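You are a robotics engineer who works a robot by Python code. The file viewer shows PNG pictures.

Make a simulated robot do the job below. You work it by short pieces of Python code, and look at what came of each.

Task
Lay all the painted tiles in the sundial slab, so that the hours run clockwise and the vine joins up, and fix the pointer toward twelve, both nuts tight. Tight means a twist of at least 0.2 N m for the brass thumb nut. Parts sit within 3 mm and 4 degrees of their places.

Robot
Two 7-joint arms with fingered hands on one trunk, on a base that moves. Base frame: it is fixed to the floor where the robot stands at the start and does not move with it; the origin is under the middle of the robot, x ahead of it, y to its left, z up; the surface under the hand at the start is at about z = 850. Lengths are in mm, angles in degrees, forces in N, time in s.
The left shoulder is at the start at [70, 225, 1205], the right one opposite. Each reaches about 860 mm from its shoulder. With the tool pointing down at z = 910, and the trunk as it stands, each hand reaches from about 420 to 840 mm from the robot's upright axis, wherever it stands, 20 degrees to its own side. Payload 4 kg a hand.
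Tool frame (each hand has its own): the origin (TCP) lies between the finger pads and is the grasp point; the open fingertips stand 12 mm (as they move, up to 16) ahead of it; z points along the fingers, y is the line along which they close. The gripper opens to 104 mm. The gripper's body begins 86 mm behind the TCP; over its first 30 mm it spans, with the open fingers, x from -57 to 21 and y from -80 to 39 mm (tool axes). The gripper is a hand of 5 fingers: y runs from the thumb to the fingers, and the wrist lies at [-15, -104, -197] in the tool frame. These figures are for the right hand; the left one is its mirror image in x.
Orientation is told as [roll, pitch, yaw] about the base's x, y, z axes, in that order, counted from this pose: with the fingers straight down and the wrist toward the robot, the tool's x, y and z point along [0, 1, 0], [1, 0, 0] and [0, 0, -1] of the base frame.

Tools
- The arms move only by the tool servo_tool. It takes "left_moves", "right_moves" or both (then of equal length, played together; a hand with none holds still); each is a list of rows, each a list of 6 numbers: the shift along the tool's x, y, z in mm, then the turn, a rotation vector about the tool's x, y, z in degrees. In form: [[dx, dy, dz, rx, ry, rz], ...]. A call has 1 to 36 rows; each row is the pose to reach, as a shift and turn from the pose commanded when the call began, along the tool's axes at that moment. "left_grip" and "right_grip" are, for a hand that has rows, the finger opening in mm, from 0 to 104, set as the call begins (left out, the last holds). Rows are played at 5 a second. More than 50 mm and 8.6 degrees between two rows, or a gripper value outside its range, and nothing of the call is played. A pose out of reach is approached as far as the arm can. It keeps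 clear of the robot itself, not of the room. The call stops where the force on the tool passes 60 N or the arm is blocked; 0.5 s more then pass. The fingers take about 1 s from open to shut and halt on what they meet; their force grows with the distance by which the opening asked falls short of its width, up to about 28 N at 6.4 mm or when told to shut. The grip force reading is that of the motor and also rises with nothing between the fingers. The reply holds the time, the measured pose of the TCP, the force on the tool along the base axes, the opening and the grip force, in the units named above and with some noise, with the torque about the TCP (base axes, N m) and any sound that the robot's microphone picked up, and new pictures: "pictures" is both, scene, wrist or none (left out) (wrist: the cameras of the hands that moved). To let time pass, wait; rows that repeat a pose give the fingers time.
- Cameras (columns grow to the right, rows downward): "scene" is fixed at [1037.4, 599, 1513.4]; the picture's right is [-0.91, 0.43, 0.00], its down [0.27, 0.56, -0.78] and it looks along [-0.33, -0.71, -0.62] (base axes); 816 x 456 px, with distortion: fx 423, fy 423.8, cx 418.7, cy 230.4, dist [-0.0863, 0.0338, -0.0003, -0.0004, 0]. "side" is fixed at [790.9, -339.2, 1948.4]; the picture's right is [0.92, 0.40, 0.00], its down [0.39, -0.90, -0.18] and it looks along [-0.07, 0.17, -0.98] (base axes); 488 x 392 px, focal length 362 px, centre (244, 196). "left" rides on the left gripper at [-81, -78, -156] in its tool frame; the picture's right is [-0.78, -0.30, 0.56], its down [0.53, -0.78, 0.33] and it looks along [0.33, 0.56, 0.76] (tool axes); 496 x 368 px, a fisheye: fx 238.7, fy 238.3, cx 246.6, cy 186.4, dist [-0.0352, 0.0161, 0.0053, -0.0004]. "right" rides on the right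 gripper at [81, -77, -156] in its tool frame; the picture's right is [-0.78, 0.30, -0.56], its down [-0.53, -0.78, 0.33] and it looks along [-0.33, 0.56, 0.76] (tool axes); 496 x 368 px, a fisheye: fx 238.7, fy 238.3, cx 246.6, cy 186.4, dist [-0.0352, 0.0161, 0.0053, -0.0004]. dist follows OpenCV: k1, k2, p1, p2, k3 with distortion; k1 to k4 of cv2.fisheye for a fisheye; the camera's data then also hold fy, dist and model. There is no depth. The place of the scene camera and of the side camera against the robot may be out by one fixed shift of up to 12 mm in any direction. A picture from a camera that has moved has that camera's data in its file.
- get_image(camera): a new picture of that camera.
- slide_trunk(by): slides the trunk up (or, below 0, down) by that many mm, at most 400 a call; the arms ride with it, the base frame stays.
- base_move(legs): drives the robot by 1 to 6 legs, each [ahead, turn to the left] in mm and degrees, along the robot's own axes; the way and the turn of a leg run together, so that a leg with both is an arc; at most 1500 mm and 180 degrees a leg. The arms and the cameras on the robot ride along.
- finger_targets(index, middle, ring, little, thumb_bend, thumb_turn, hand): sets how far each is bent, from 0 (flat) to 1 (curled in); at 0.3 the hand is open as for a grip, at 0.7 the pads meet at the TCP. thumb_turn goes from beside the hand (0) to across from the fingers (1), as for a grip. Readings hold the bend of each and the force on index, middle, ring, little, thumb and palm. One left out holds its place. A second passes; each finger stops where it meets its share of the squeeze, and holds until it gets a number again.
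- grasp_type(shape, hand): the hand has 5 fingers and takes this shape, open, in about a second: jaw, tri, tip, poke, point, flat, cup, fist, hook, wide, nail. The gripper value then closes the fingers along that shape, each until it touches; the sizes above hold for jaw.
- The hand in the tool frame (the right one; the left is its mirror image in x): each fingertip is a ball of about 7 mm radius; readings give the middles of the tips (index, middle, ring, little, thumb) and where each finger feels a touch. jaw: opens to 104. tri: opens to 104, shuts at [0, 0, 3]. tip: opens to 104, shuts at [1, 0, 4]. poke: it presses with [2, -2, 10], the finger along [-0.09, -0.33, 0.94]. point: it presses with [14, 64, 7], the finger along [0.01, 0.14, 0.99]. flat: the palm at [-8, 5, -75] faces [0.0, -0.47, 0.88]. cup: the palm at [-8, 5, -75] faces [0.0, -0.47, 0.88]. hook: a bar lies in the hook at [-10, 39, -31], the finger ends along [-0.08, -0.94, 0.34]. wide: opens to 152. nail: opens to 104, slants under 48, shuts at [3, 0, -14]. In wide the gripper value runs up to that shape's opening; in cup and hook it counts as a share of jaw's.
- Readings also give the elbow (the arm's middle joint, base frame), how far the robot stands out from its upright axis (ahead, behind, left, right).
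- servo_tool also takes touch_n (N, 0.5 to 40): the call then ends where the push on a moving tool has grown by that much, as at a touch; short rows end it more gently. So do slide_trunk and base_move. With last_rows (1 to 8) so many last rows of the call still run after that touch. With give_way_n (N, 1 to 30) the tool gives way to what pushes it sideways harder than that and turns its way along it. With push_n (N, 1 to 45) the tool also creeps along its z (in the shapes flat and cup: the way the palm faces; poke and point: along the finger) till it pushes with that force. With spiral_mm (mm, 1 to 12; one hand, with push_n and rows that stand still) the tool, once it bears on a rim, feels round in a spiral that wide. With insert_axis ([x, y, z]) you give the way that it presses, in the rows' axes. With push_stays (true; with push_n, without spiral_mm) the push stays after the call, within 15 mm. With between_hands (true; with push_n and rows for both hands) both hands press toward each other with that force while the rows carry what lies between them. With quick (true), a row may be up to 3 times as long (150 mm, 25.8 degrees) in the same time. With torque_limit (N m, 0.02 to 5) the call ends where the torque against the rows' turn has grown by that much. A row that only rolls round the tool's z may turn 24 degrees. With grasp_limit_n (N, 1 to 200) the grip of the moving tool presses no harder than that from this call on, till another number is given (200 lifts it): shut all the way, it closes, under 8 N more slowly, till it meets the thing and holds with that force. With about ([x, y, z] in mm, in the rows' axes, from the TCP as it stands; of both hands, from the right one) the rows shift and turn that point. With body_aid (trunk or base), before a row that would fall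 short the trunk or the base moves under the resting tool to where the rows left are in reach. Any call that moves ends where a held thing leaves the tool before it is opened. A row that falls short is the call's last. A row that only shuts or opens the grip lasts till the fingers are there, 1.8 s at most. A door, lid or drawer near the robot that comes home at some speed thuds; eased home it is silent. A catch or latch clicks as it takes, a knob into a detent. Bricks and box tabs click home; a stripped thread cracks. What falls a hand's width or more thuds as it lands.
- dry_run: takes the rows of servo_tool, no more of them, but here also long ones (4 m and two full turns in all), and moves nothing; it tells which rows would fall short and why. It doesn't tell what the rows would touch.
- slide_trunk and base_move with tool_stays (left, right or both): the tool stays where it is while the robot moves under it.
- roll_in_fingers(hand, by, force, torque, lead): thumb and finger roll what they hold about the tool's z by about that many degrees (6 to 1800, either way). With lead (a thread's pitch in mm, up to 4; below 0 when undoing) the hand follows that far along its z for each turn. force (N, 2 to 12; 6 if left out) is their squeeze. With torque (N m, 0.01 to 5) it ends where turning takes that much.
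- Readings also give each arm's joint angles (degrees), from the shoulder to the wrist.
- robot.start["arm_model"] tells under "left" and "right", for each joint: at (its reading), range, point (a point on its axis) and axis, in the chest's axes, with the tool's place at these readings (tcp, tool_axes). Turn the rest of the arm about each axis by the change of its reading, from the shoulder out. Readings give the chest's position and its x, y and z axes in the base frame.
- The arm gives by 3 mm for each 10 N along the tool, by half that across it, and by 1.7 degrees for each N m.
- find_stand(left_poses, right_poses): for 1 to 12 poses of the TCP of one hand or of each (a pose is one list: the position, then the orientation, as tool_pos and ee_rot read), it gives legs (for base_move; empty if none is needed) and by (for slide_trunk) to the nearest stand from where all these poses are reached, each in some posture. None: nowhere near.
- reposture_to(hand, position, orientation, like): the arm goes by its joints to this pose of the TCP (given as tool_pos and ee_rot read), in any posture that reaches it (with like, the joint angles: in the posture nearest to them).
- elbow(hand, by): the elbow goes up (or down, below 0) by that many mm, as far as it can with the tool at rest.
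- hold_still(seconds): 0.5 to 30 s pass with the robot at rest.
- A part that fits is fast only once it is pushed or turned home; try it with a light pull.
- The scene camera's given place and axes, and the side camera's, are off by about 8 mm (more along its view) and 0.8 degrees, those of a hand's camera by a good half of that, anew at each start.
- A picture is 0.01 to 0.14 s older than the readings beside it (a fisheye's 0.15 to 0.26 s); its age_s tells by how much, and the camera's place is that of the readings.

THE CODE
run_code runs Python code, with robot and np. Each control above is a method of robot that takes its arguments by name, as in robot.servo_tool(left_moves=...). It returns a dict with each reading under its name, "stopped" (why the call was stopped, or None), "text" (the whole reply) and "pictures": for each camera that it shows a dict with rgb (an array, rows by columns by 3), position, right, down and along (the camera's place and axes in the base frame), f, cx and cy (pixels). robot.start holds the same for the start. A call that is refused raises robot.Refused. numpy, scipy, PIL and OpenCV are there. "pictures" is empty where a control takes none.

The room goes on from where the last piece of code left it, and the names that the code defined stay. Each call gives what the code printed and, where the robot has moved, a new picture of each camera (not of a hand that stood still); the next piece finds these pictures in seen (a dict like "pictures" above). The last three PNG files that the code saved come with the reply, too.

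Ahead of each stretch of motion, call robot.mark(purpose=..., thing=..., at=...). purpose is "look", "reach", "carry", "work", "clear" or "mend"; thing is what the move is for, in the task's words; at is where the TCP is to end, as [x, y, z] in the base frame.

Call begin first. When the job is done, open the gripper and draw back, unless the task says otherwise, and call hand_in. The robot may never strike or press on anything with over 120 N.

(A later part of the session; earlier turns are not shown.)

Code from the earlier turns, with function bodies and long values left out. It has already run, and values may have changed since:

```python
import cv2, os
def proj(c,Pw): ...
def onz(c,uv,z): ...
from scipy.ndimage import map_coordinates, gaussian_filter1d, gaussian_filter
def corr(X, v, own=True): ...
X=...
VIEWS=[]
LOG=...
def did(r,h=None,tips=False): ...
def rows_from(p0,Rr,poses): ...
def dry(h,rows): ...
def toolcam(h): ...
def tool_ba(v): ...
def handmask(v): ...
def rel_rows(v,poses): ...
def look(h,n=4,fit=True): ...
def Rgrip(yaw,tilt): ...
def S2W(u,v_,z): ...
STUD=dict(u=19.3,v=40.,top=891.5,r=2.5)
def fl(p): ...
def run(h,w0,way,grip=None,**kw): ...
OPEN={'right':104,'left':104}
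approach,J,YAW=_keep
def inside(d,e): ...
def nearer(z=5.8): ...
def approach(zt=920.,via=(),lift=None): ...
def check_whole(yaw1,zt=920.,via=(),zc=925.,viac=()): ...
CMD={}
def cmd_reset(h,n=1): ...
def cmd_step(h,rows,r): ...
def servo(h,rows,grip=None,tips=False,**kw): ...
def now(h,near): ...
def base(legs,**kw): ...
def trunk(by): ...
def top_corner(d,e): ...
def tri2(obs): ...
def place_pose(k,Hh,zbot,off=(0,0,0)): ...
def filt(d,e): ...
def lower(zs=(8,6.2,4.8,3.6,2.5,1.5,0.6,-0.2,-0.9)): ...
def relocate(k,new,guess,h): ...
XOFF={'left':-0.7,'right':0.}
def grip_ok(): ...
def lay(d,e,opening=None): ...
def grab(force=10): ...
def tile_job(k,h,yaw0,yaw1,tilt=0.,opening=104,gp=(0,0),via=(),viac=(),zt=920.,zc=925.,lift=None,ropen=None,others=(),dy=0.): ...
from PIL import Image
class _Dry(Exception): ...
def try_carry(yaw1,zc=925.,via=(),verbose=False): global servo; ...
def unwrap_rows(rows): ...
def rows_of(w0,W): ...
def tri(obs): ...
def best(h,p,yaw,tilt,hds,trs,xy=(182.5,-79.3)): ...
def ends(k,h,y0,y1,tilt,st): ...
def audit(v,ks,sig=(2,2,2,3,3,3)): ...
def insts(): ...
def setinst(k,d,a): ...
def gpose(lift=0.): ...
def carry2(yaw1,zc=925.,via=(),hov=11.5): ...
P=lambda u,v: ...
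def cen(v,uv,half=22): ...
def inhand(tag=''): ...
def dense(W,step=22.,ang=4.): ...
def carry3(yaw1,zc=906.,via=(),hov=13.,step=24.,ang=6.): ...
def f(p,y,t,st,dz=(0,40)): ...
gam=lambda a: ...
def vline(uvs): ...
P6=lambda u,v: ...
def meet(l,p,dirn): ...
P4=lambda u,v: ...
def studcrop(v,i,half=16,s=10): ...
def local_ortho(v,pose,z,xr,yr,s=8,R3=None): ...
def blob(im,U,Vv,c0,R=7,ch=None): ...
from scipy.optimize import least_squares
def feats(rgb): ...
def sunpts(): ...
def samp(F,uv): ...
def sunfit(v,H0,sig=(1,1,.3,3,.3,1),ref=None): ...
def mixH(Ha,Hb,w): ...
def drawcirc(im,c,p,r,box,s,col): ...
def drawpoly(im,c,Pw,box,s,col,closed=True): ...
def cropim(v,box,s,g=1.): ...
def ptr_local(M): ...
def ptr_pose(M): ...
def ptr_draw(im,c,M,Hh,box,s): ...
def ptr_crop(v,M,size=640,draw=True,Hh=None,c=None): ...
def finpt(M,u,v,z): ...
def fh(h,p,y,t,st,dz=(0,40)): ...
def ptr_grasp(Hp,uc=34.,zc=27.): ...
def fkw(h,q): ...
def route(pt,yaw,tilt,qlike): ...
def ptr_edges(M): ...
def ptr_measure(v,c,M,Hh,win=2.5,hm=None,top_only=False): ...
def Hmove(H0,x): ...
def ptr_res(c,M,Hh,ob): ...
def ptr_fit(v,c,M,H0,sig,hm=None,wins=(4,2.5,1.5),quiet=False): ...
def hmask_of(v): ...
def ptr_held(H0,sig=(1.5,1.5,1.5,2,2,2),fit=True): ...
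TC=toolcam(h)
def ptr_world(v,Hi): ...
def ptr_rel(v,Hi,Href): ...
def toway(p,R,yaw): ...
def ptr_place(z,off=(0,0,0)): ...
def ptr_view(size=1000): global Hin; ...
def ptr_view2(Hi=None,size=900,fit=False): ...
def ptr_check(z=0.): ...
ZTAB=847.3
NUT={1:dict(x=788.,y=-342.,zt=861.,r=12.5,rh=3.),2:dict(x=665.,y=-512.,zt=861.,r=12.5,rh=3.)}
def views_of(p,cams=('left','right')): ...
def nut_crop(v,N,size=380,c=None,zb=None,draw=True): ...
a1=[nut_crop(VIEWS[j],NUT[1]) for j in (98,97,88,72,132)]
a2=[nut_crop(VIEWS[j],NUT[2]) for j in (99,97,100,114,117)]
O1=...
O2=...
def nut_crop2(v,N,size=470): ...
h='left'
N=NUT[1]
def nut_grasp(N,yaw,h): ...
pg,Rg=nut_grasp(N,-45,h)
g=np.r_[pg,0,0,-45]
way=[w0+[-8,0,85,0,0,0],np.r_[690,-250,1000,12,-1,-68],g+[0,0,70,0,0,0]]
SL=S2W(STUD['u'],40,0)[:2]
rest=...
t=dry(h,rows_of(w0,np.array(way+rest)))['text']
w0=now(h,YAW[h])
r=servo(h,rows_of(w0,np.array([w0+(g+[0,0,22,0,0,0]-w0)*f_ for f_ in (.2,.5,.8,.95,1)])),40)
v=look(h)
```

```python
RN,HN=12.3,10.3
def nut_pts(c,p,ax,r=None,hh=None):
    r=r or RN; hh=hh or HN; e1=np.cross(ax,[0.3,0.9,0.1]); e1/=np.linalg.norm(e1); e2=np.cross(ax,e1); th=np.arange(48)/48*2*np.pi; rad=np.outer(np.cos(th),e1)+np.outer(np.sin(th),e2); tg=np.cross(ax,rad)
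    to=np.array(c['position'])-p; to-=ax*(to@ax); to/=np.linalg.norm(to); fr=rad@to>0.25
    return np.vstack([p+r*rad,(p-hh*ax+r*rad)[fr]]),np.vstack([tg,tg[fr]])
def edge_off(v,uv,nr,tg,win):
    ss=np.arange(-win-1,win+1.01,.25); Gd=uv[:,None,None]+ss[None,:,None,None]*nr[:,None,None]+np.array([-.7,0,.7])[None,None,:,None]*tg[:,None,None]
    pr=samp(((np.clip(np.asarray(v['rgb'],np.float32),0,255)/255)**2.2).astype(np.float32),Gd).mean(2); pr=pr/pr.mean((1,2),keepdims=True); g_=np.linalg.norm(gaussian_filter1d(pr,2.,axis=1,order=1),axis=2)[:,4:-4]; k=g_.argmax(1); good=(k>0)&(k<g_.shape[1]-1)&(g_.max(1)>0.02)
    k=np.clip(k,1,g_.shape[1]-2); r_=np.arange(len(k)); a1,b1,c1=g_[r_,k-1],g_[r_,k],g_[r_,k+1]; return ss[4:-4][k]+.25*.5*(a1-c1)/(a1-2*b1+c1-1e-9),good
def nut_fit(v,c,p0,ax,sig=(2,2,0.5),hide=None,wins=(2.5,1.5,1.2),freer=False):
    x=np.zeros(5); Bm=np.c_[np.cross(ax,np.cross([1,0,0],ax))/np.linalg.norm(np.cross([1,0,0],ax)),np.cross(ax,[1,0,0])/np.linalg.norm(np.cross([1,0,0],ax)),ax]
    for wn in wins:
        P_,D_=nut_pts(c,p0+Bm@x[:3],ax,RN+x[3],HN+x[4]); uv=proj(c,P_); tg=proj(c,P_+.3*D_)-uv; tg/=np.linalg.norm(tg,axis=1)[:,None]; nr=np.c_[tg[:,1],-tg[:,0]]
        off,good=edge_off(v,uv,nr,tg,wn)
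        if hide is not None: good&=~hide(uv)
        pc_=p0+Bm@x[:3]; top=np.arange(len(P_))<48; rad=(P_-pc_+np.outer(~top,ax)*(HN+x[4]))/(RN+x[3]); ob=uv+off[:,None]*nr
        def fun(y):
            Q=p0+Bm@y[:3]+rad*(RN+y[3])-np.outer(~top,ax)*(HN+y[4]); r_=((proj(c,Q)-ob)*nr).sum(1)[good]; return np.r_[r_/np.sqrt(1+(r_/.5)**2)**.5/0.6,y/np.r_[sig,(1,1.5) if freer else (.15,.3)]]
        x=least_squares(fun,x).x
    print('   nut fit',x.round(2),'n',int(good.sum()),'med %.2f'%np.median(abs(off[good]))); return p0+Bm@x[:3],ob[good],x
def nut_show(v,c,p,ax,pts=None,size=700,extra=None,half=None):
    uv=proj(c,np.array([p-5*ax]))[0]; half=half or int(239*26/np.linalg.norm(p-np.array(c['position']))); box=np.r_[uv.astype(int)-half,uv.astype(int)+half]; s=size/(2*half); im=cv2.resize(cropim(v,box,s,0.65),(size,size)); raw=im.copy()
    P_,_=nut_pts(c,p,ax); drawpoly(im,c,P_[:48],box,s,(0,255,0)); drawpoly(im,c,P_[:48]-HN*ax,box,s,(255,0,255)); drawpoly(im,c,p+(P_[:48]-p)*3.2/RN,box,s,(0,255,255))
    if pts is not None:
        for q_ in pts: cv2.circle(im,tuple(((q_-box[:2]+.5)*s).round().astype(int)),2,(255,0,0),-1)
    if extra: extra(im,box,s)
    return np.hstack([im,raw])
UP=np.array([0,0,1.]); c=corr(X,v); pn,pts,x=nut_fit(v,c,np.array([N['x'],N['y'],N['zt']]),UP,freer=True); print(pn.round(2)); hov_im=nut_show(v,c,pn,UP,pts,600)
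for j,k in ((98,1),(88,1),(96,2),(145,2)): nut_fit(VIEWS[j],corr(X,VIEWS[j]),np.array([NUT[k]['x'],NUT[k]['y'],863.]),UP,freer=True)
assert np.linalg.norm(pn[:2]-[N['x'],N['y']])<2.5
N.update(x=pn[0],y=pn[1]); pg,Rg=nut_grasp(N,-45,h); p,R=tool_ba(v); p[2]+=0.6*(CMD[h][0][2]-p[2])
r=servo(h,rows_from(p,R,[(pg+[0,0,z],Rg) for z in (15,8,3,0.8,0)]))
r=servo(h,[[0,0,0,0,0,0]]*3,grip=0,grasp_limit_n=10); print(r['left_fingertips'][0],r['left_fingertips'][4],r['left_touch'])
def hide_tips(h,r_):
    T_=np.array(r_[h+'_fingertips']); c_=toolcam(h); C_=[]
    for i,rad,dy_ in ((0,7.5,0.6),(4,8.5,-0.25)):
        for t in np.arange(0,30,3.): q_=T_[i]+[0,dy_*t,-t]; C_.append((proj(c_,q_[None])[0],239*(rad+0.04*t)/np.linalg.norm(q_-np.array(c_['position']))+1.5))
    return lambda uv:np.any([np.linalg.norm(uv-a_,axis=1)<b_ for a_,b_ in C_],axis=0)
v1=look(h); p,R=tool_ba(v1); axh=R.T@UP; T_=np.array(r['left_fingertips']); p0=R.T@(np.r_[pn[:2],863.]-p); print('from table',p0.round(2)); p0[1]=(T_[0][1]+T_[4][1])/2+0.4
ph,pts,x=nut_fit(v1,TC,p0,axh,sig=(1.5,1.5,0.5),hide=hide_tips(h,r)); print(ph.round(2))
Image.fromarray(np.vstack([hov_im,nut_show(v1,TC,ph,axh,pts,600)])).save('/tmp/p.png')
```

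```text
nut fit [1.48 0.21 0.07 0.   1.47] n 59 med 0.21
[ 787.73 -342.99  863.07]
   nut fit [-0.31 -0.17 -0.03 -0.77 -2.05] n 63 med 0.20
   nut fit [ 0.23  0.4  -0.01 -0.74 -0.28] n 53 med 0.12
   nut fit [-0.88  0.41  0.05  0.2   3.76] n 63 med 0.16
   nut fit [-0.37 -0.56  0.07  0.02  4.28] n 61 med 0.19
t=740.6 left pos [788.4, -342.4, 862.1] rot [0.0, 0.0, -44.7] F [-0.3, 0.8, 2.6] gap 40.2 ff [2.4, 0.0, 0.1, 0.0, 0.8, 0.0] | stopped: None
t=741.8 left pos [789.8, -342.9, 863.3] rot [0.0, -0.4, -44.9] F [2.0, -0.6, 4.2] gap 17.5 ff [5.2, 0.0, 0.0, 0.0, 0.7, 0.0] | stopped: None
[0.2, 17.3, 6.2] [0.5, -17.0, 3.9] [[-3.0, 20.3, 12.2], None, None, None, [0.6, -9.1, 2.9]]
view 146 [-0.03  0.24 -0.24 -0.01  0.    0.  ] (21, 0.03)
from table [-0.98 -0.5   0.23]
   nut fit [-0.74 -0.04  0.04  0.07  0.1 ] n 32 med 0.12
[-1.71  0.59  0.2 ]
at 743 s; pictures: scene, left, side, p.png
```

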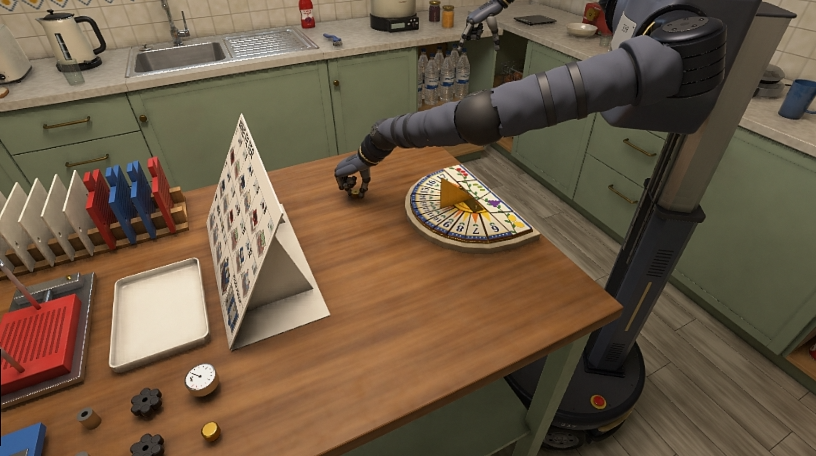

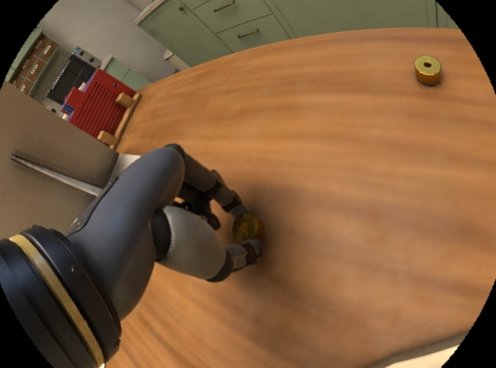

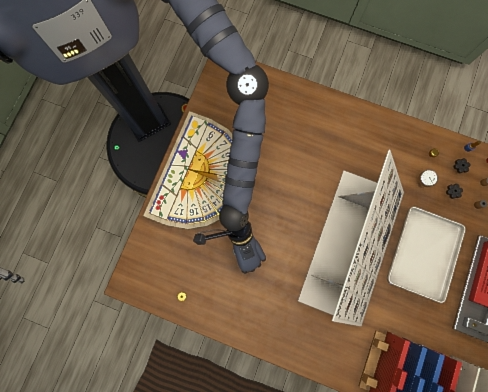

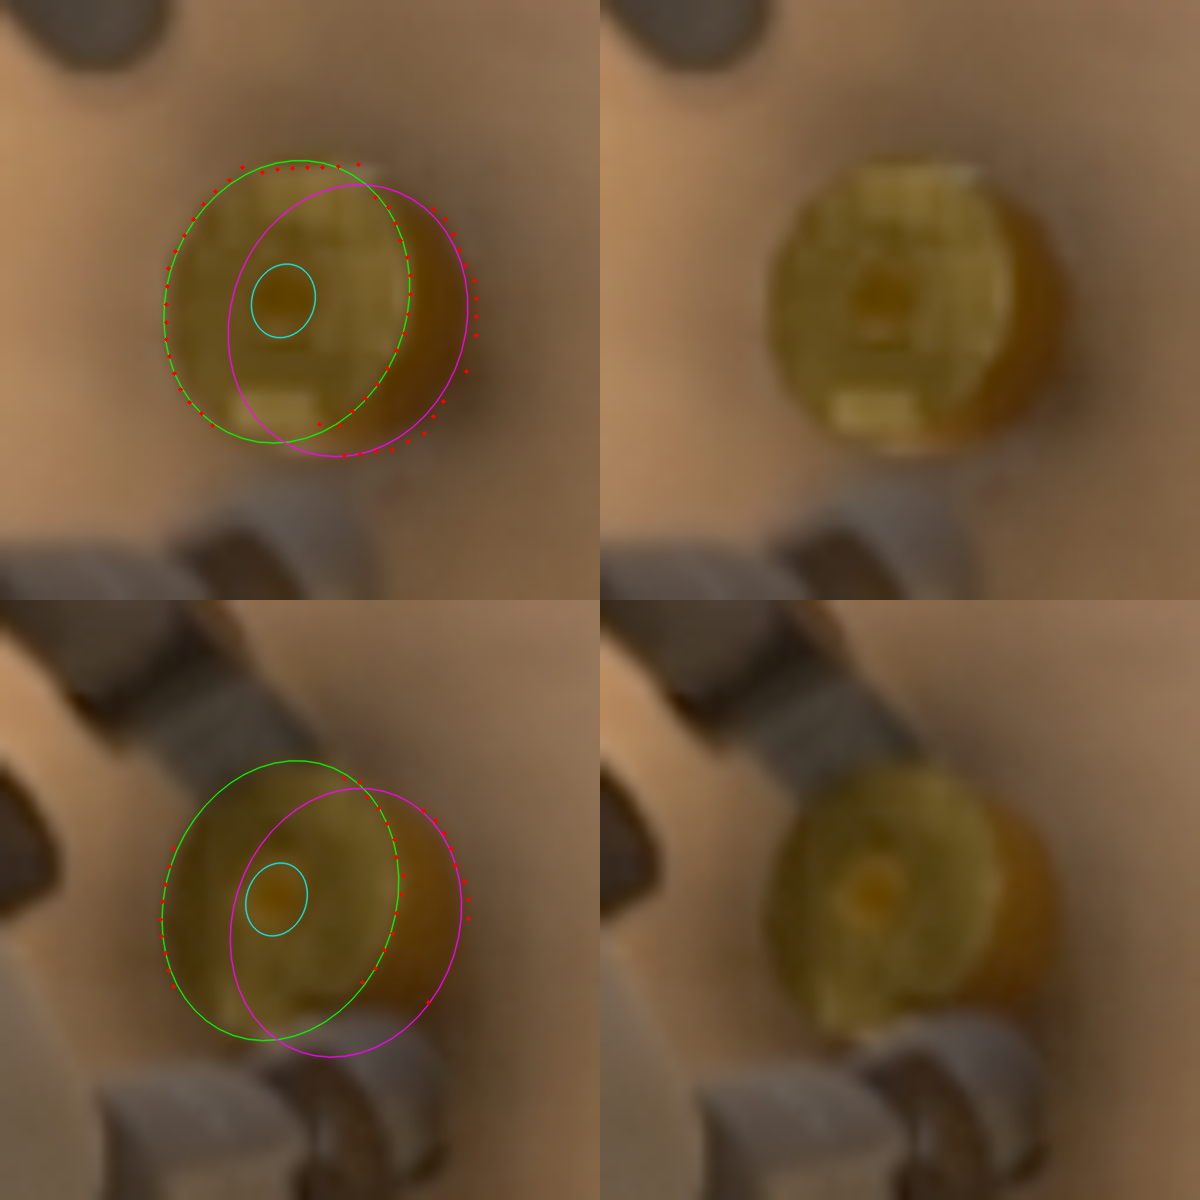

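```python
r0=robot.hold_still(seconds=0.5); print(r0['left_finger forces'],r0['left_touch'],r0['left_fingertips'][0],r0['left_fingertips'][4],r0['left_mean force'],r0['left_tool_pos'],r0['left_finger_gap'])
w0=now(h,YAW[h]); print(w0.round(1))
r=servo(h,rows_of(w0,np.array([w0+[0,0,z,0,0,0] for z in (1.5,3,3,3)]))); print(r['left_touch'],r['left_fingertips'][0],r['left_fingertips'][4],r.get('left_mean force'))
v1=look(h); p,R=tool_ba(v1); axh=R.T@UP
ph,pts,x=nut_fit(v1,TC,ph,axh,sig=(1.5,1.5,1.0),hide=hide_tips(h,r)); print(ph.round(2))
Image.fromarray(nut_show(v1,TC,ph,axh,pts,700)).save('/tmp/p.png')
```

```text
[13.5, 0.0, 0.1, 0.0, 9.6, 0.0] [[-0.5, 13.3, 7.1], None, None, None, [0.1, -11.2, 2.7]] [-0.9, 15.9, 4.0] [0.1, -16.0, 3.5] [0.5, -0.81, 3.76] [788.6, -342.9, 862.1] 16.5
[ 788.2 -342.7  860.9   -0.1   -0.1  -44.8]
t=746.2 left pos [787.7, -340.9, 863.6] rot [-0.1, 0.0, -44.8] F [0.2, 0.5, 0.1] gap 16.5 ff [9.9, 0.1, 0.0, 0.0, 9.7, 0.1] | stopped: None
[[0.1, 11.0, 3.7], None, None, None, [0.4, -11.3, 2.8]] [-0.9, 15.9, 4.0] [0.1, -16.0, 3.5] [-0.1, -0.22, -0.19]
view 147 [-0.36 -0.16  0.52  0.03  0.    0.02] (23, 0.07)
   nut fit [-0.03  0.16  0.29  0.08  0.05] n 29 med 0.12
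[-1.74  0.43 -0.09]
at 747 s; pictures: scene, side, p.png
```

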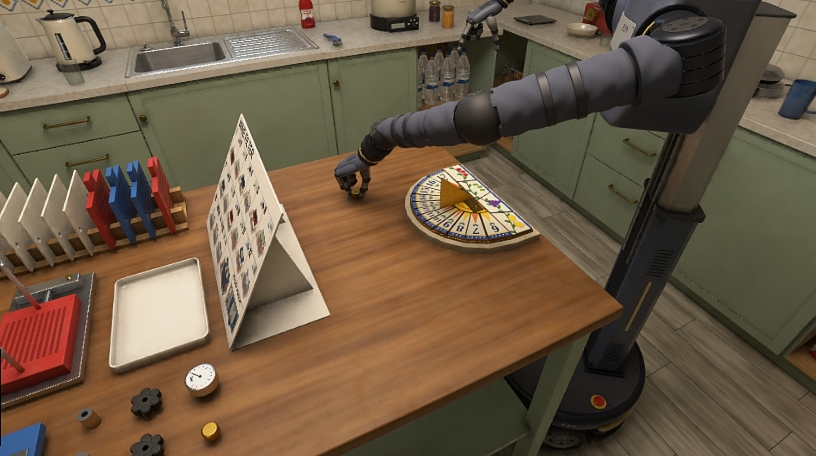

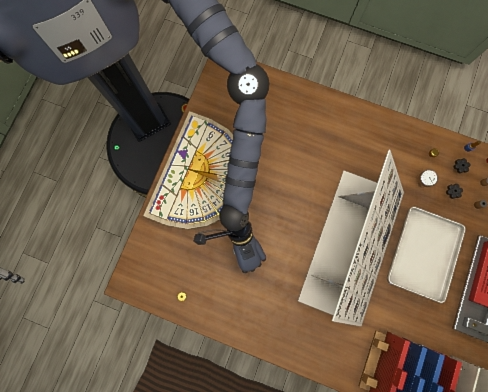

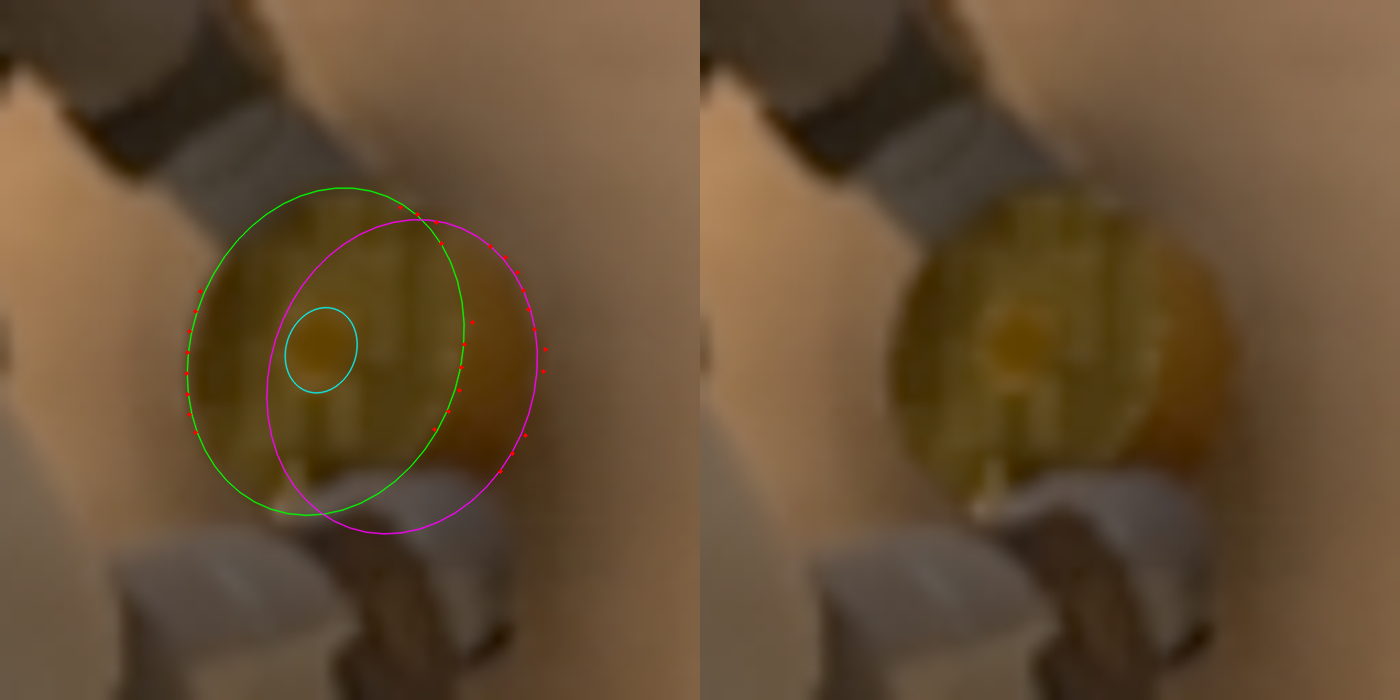

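```python
import inspect
print(LOG[-1]['text'])
print(CMD['left'][0], now('left',-45))
from PIL import Image
for cam in ['scene','side','left']:
    r_=robot.get_image(camera=cam); Image.fromarray(r_['pictures'][cam]['rgb']).resize((r_['pictures'][cam]['rgb'].shape[1]*2,r_['pictures'][cam]['rgb'].shape[0]*2),Image.LANCZOS).save(f'/tmp/n_{cam}.png')
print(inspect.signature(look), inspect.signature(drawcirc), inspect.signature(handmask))
print(STUD)
```

```text
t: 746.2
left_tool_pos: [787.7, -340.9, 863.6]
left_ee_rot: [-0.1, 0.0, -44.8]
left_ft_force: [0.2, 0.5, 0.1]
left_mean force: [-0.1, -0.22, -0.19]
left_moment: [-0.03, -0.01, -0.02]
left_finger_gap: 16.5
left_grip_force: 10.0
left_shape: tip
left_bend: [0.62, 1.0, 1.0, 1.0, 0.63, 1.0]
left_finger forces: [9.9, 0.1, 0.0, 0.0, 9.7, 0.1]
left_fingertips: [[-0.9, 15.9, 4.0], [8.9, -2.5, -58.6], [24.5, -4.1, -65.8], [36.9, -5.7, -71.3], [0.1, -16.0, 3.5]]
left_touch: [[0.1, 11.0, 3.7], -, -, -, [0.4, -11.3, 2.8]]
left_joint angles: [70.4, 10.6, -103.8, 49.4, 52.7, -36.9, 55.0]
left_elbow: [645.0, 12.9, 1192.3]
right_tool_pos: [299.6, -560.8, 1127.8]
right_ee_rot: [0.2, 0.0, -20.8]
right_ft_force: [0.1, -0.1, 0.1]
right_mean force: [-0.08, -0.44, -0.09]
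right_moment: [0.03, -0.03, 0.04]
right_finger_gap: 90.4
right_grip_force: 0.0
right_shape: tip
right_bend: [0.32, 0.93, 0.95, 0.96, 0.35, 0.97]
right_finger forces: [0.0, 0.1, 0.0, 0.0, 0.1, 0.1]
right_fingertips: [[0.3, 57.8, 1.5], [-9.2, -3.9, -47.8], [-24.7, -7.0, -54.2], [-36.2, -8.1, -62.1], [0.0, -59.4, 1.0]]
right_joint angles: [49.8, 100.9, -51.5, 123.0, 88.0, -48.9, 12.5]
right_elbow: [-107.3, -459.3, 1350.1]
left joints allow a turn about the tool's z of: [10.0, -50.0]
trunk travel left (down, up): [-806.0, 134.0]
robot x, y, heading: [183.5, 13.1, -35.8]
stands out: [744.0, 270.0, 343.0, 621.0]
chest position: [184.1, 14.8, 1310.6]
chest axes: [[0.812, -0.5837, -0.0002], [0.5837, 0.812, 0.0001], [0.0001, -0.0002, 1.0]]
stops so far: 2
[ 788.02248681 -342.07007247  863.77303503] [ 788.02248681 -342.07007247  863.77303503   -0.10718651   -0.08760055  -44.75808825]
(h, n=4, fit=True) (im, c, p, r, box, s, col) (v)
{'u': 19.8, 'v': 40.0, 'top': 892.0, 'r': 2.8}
at 751 s; pictures: n_scene.png, n_side.png, n_left.png
```

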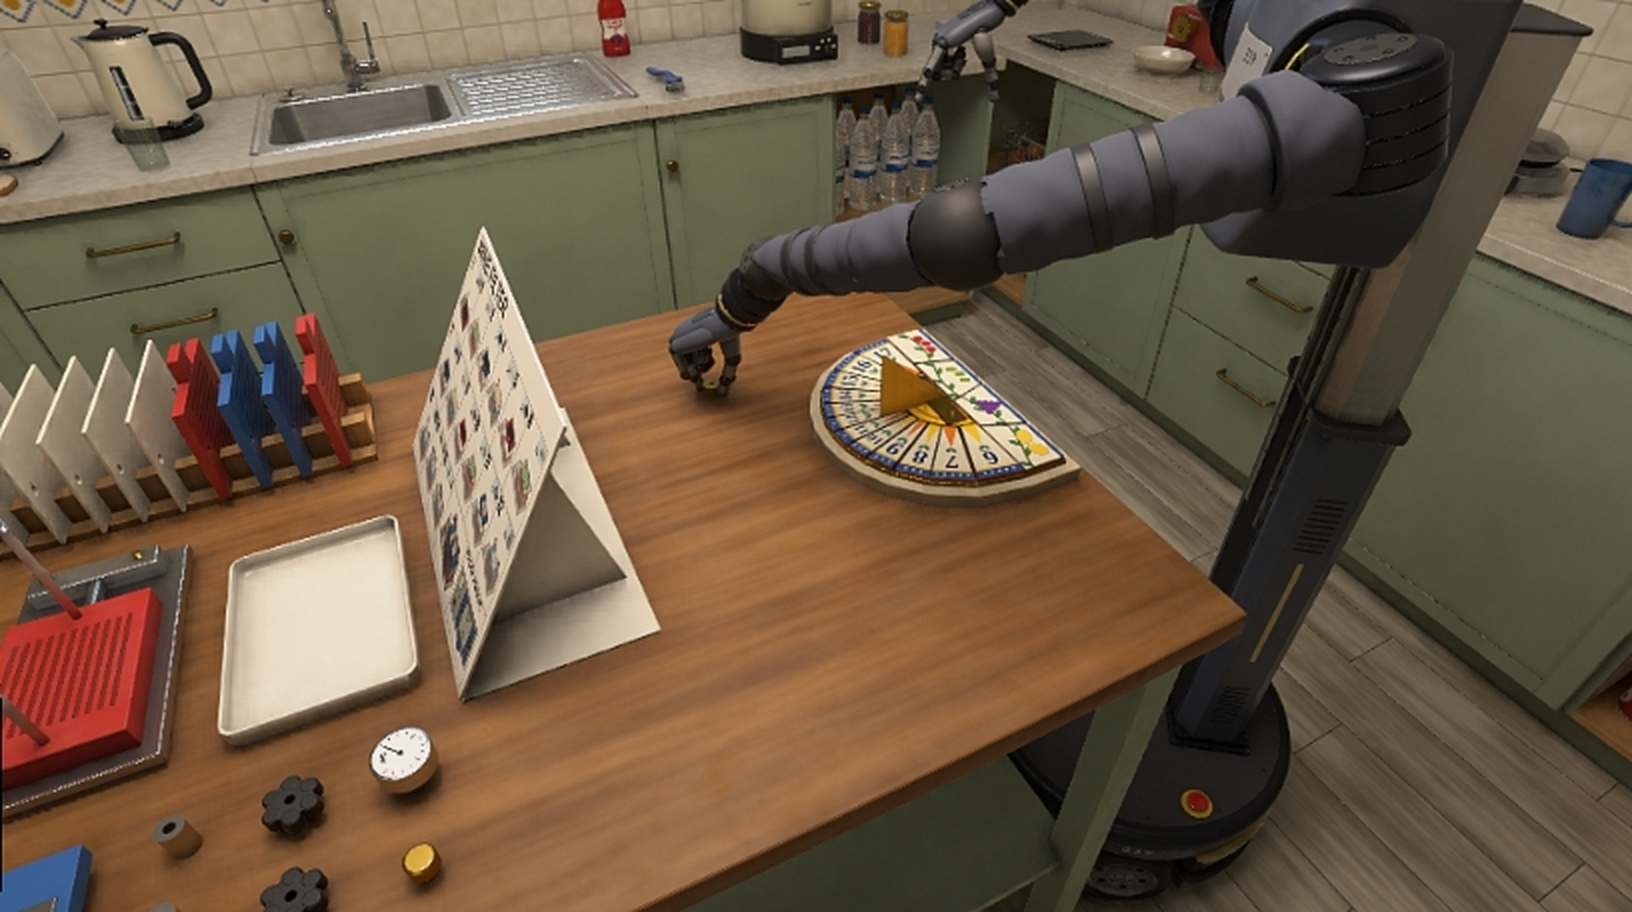

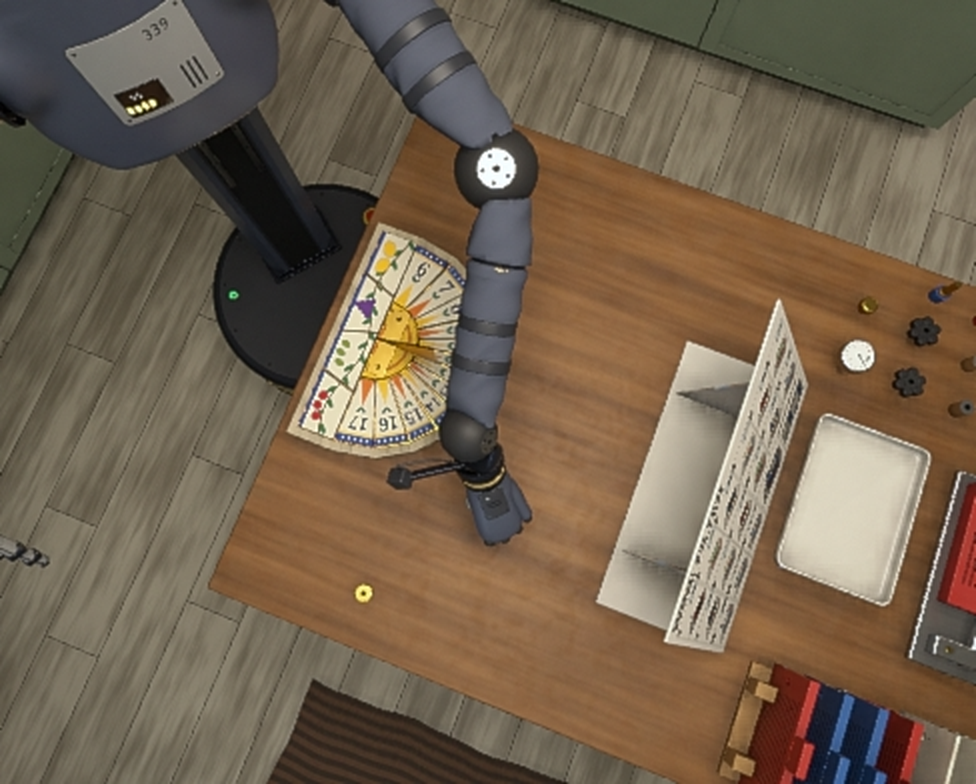

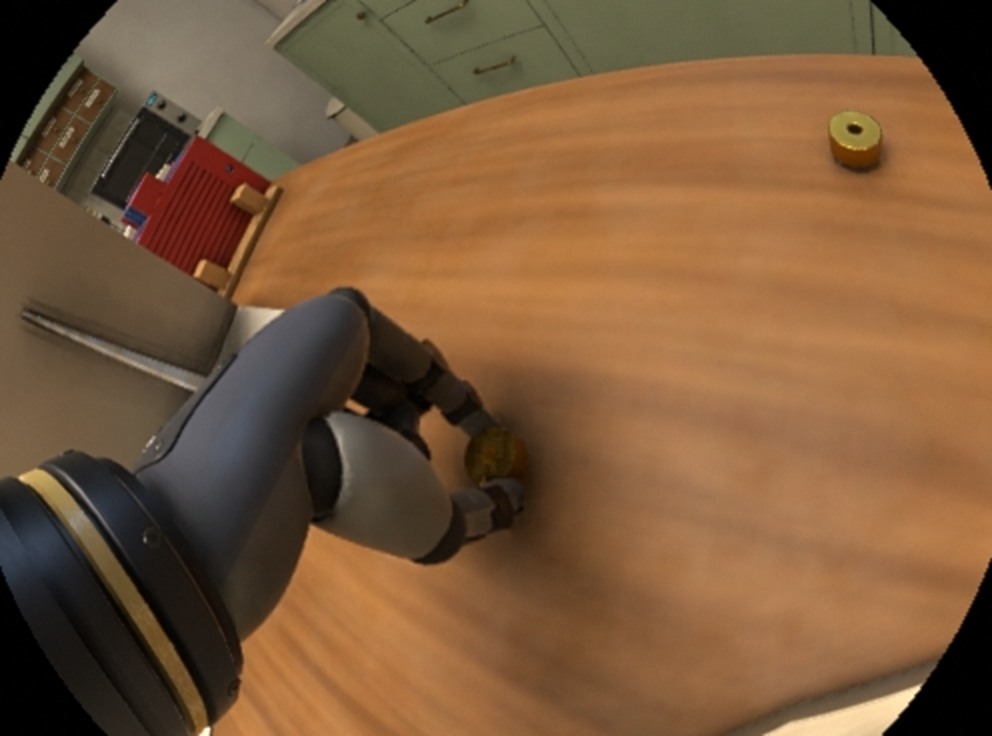

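```python
h='left'
Rg=Rgrip(8,0); tgt=np.r_[SL,916.]-Rg@np.r_[ph[:2],0]
print(tgt)
robot.mark(purpose='carry',thing='brass thumb nut 1',at=tgt.round(1).tolist())
w0=now(h,YAW[h])
way=[[w0[0],w0[1],925,0,0,-45],[690,-245,1008,0,0,-20],[tgt[0],tgt[1],995,0,0,8],[tgt[0],tgt[1],tgt[2],0,0,8]]
r=run(h,w0,way,None)
YAW[h]=8
print(r['stopped'],r['left_tool_pos'],r['left_ee_rot'],r['left_finger forces'],r['left_touch'],r['left joints allow a turn about the tool\'s z of'])
```

```text
[ 543.91104531 -121.59769341  916.        ]
t=755.0 left pos [543.3, -122.1, 914.6] rot [-0.2, 0.3, 7.9] F [0.2, 0.4, -0.3] gap 16.5 ff [9.5, 0.0, 0.0, 0.1, 9.6, 0.0] | stopped: None
   rows 16 q [76.7, 18.3, -118.7, 121.7, 45.4, -104.1, 156.4] elbow [675.6, 48.0, 1226.0]
None [543.3, -122.1, 914.6] [-0.2, 0.3, 7.9] [9.5, 0.0, 0.0, 0.1, 9.6, 0.0] [[-0.2, 10.9, 4.2], None, None, None, [-0.1, -10.8, 3.3]] [120.0, -20.0]
at 755 s; pictures: scene, left, side
```

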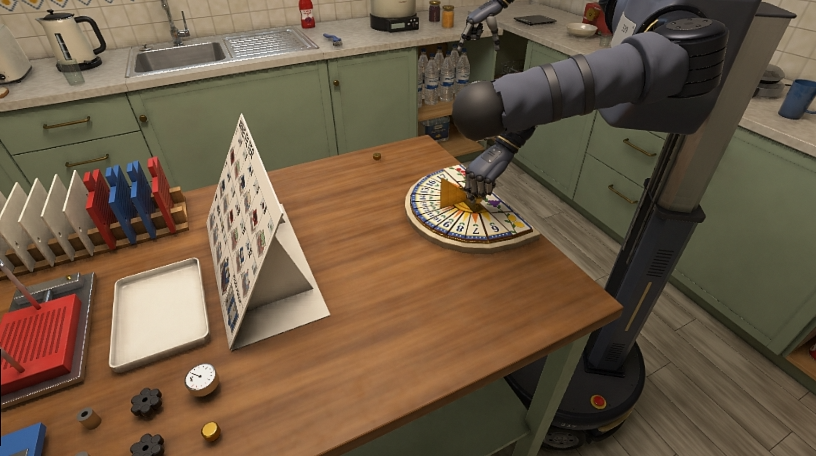

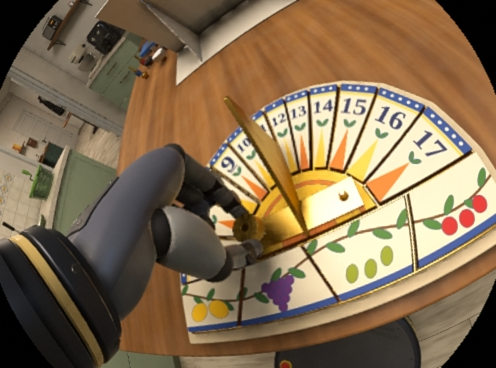

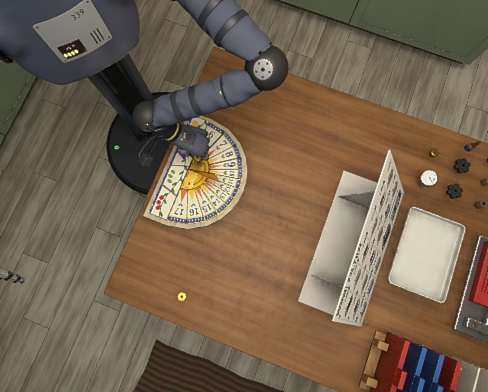

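```python
v=ptr_check(); c=corr(X,v); p,R=tool_ba(v); print('tool',toway(p,R,8).round(2))
tc=toolcam(h)
pn,pts,x=nut_fit(v,tc,ph,axh,(2,2,0.5),hide_tips(h,LOG[-1]))
print('in hand',pn.round(2),'world',(p+R@pn).round(2),'stud',SL)
def ex(im,box,s):
    for vv in (40,-40):
        q=S2W(19.8,vv,892.); drawcirc(im,c,(q[0],q[1],892.),2.8,box,s,(255,255,255)); drawcirc(im,c,(q[0],q[1],884.2),2.8,box,s,(255,255,255))
im=nut_show(v,tc,pn,axh,pts,700,ex)
Image.fromarray(im).save('/tmp/a.png')
box=np.array([215,170,375,270]); im=cropim(v,box,8,0.8); ex(im,box,8); Image.fromarray(im).save('/tmp/b.png')
```

```text
view 148 (array([ 0.9 , -0.05,  0.47, -0.02, -0.1 ,  0.03]), (999, 0.25))
tool [ 543.46 -122.71  914.07   -0.11    0.06    7.87]
   nut fit [-0.22  0.2   0.04  0.03  0.15] n 28 med 0.32
in hand [-1.96  0.24 -0.14] world [ 543.97 -124.62  914.21] stud [ 544.58118511 -123.26097781]
at 758 s; pictures: a.png, b.png
```

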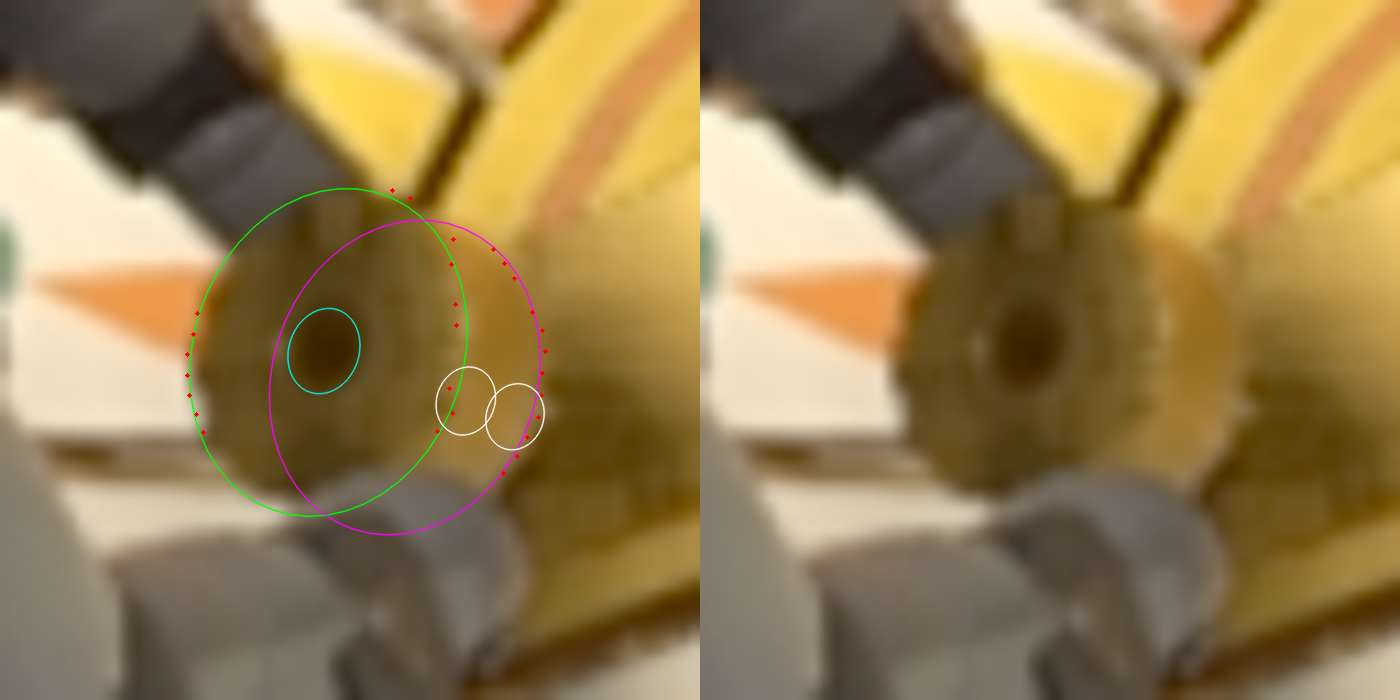

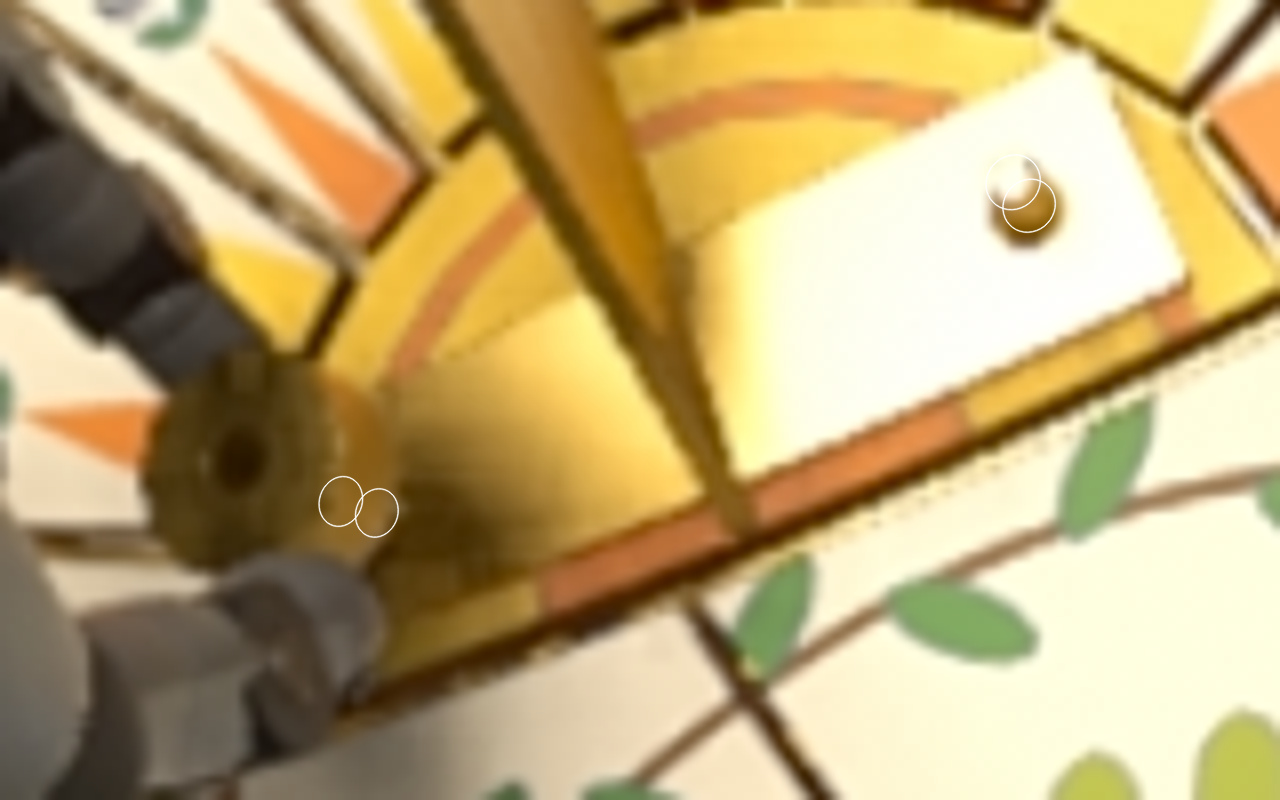

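```python
ph=(ph+pn)/2
pt=np.r_[SL,0]-R@np.r_[ph[:2],0]
Rg=Rgrip(7.9,0)
poses=[(np.array([pt[0],pt[1],p[2]-d]),Rg) for d in [1.5,3,4,5,5.8,6.6,7.4,8.2,9,9.8,10.6,11.4,12.2]]
rows=rel_rows(v,poses); print(np.round(rows[0],2),np.round(rows[-1],2))
robot.mark(purpose='carry',thing='brass thumb nut 1',at=[round(pt[0],1),round(pt[1],1),905])
r=servo(h,rows,touch_n=2.0)
print(r['text'])
```

```text
[ 1.15  0.7   1.5  -0.06  0.11 -0.03] [ 1.17  0.71 12.2  -0.06  0.11 -0.03]
t=760.6 left pos [544.4, -121.5, 902.2] rot [-0.2, 0.3, 7.9] F [0.0, 0.5, 0.6] gap 16.5 ff [9.5, 0.1, 0.0, 0.0, 9.9, 0.0] | stopped: None
t: 760.6
left_tool_pos: [544.4, -121.5, 902.2]
left_ee_rot: [-0.2, 0.3, 7.9]
left_ft_force: [0.0, 0.5, 0.6]
left_moment: [-0.04, -0.01, -0.01]
left_finger_gap: 16.5
left_grip_force: 9.9
left_shape: tip
left_bend: [0.63, 1.0, 1.0, 1.0, 0.63, 1.0]
left_finger forces: [9.5, 0.1, 0.0, 0.0, 9.9, 0.0]
left_fingertips: [[0.4, 15.2, 3.3], [8.9, -2.5, -58.6], [24.5, -4.1, -65.8], [36.9, -5.7, -71.3], [0.1, -16.0, 3.5]]
left_touch: [[0.4, 11.1, 5.2], -, -, -, [-0.4, -11.4, 3.2]]
left_joint angles: [75.3, 18.3, -119.8, 120.4, 43.7, -103.1, 156.4]
left_elbow: [675.4, 49.2, 1218.2]
right_tool_pos: [299.5, -560.9, 1127.7]
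right_ee_rot: [0.2, 0.0, -20.8]
right_ft_force: [0.1, 1.3, -0.9]
right_moment: [0.05, 0.02, -0.01]
right_finger_gap: 90.4
right_grip_force: 0.1
right_shape: tip
right_bend: [0.32, 0.93, 0.95, 0.96, 0.35, 0.97]
right_finger forces: [0.0, 0.0, 0.1, 0.0, 0.0, 0.1]
right_fingertips: [[0.3, 57.8, 1.5], [-9.2, -3.9, -47.8], [-24.7, -7.0, -54.2], [-36.2, -8.1, -62.1], [0.0, -59.4, 1.0]]
right_joint angles: [49.9, 100.9, -51.4, 123.0, 88.1, -49.0, 12.5]
right_elbow: [-103.5, -456.5, 1349.0]
left joints allow a turn about the tool's z of: [120.0, -30.0]
trunk travel left (down, up): [-806.0, 134.0]
robot x, y, heading: [183.5, 13.1, -35.8]
stands out: [495.0, 270.0, 382.0, 621.0]
chest position: [184.5, 14.9, 1309.8]
chest axes: [[0.8119, -0.5838, -0.0002], [0.5838, 0.8119, 0.0002], [0.0001, -0.0003, 1.0]]
stops so far: 2
at 761 s; pictures: scene, left, side
```

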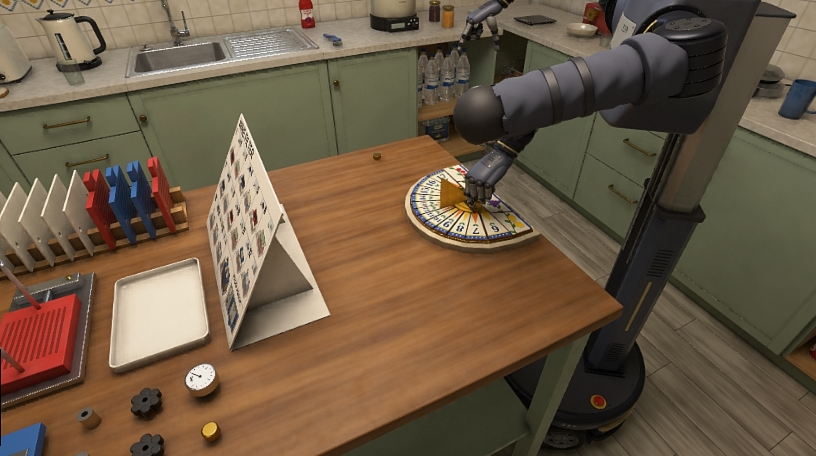

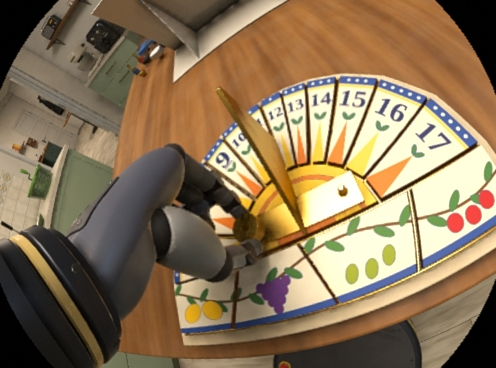

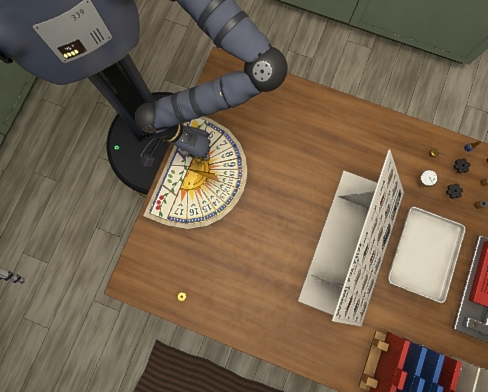

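```python
v0_=v
v=ptr_check(); c=corr(X,v); p,R=tool_ba(v); print('tool',toway(p,R,8).round(2))
pn,pts,x=nut_fit(v,tc,ph,axh,(2,2,2),hide_tips(h,LOG[-1]))
print('in hand',pn.round(2),'world',(p+R@pn).round(2),'stud',SL)
im=nut_show(v,tc,ph,axh,None,700,ex)
im0=nut_show(v0_,tc,ph,axh,None,700,None)
Image.fromarray(np.vstack([im0,im])).save('/tmp/a.png')
```

```text
view 149 (array([ 0.13,  0.12,  0.07,  0.02, -0.01,  0.02]), (1030, 0.24))
tool [ 543.97 -121.14  902.18   -0.06    0.      7.89]
   nut fit [-0.69  0.03  0.74  0.05  0.13] n 27 med 0.15
in hand [-2.53  0.3  -0.85] world [ 544.62 -123.61  903.04] stud [ 544.58118511 -123.26097781]
at 763 s; pictures: a.png
```

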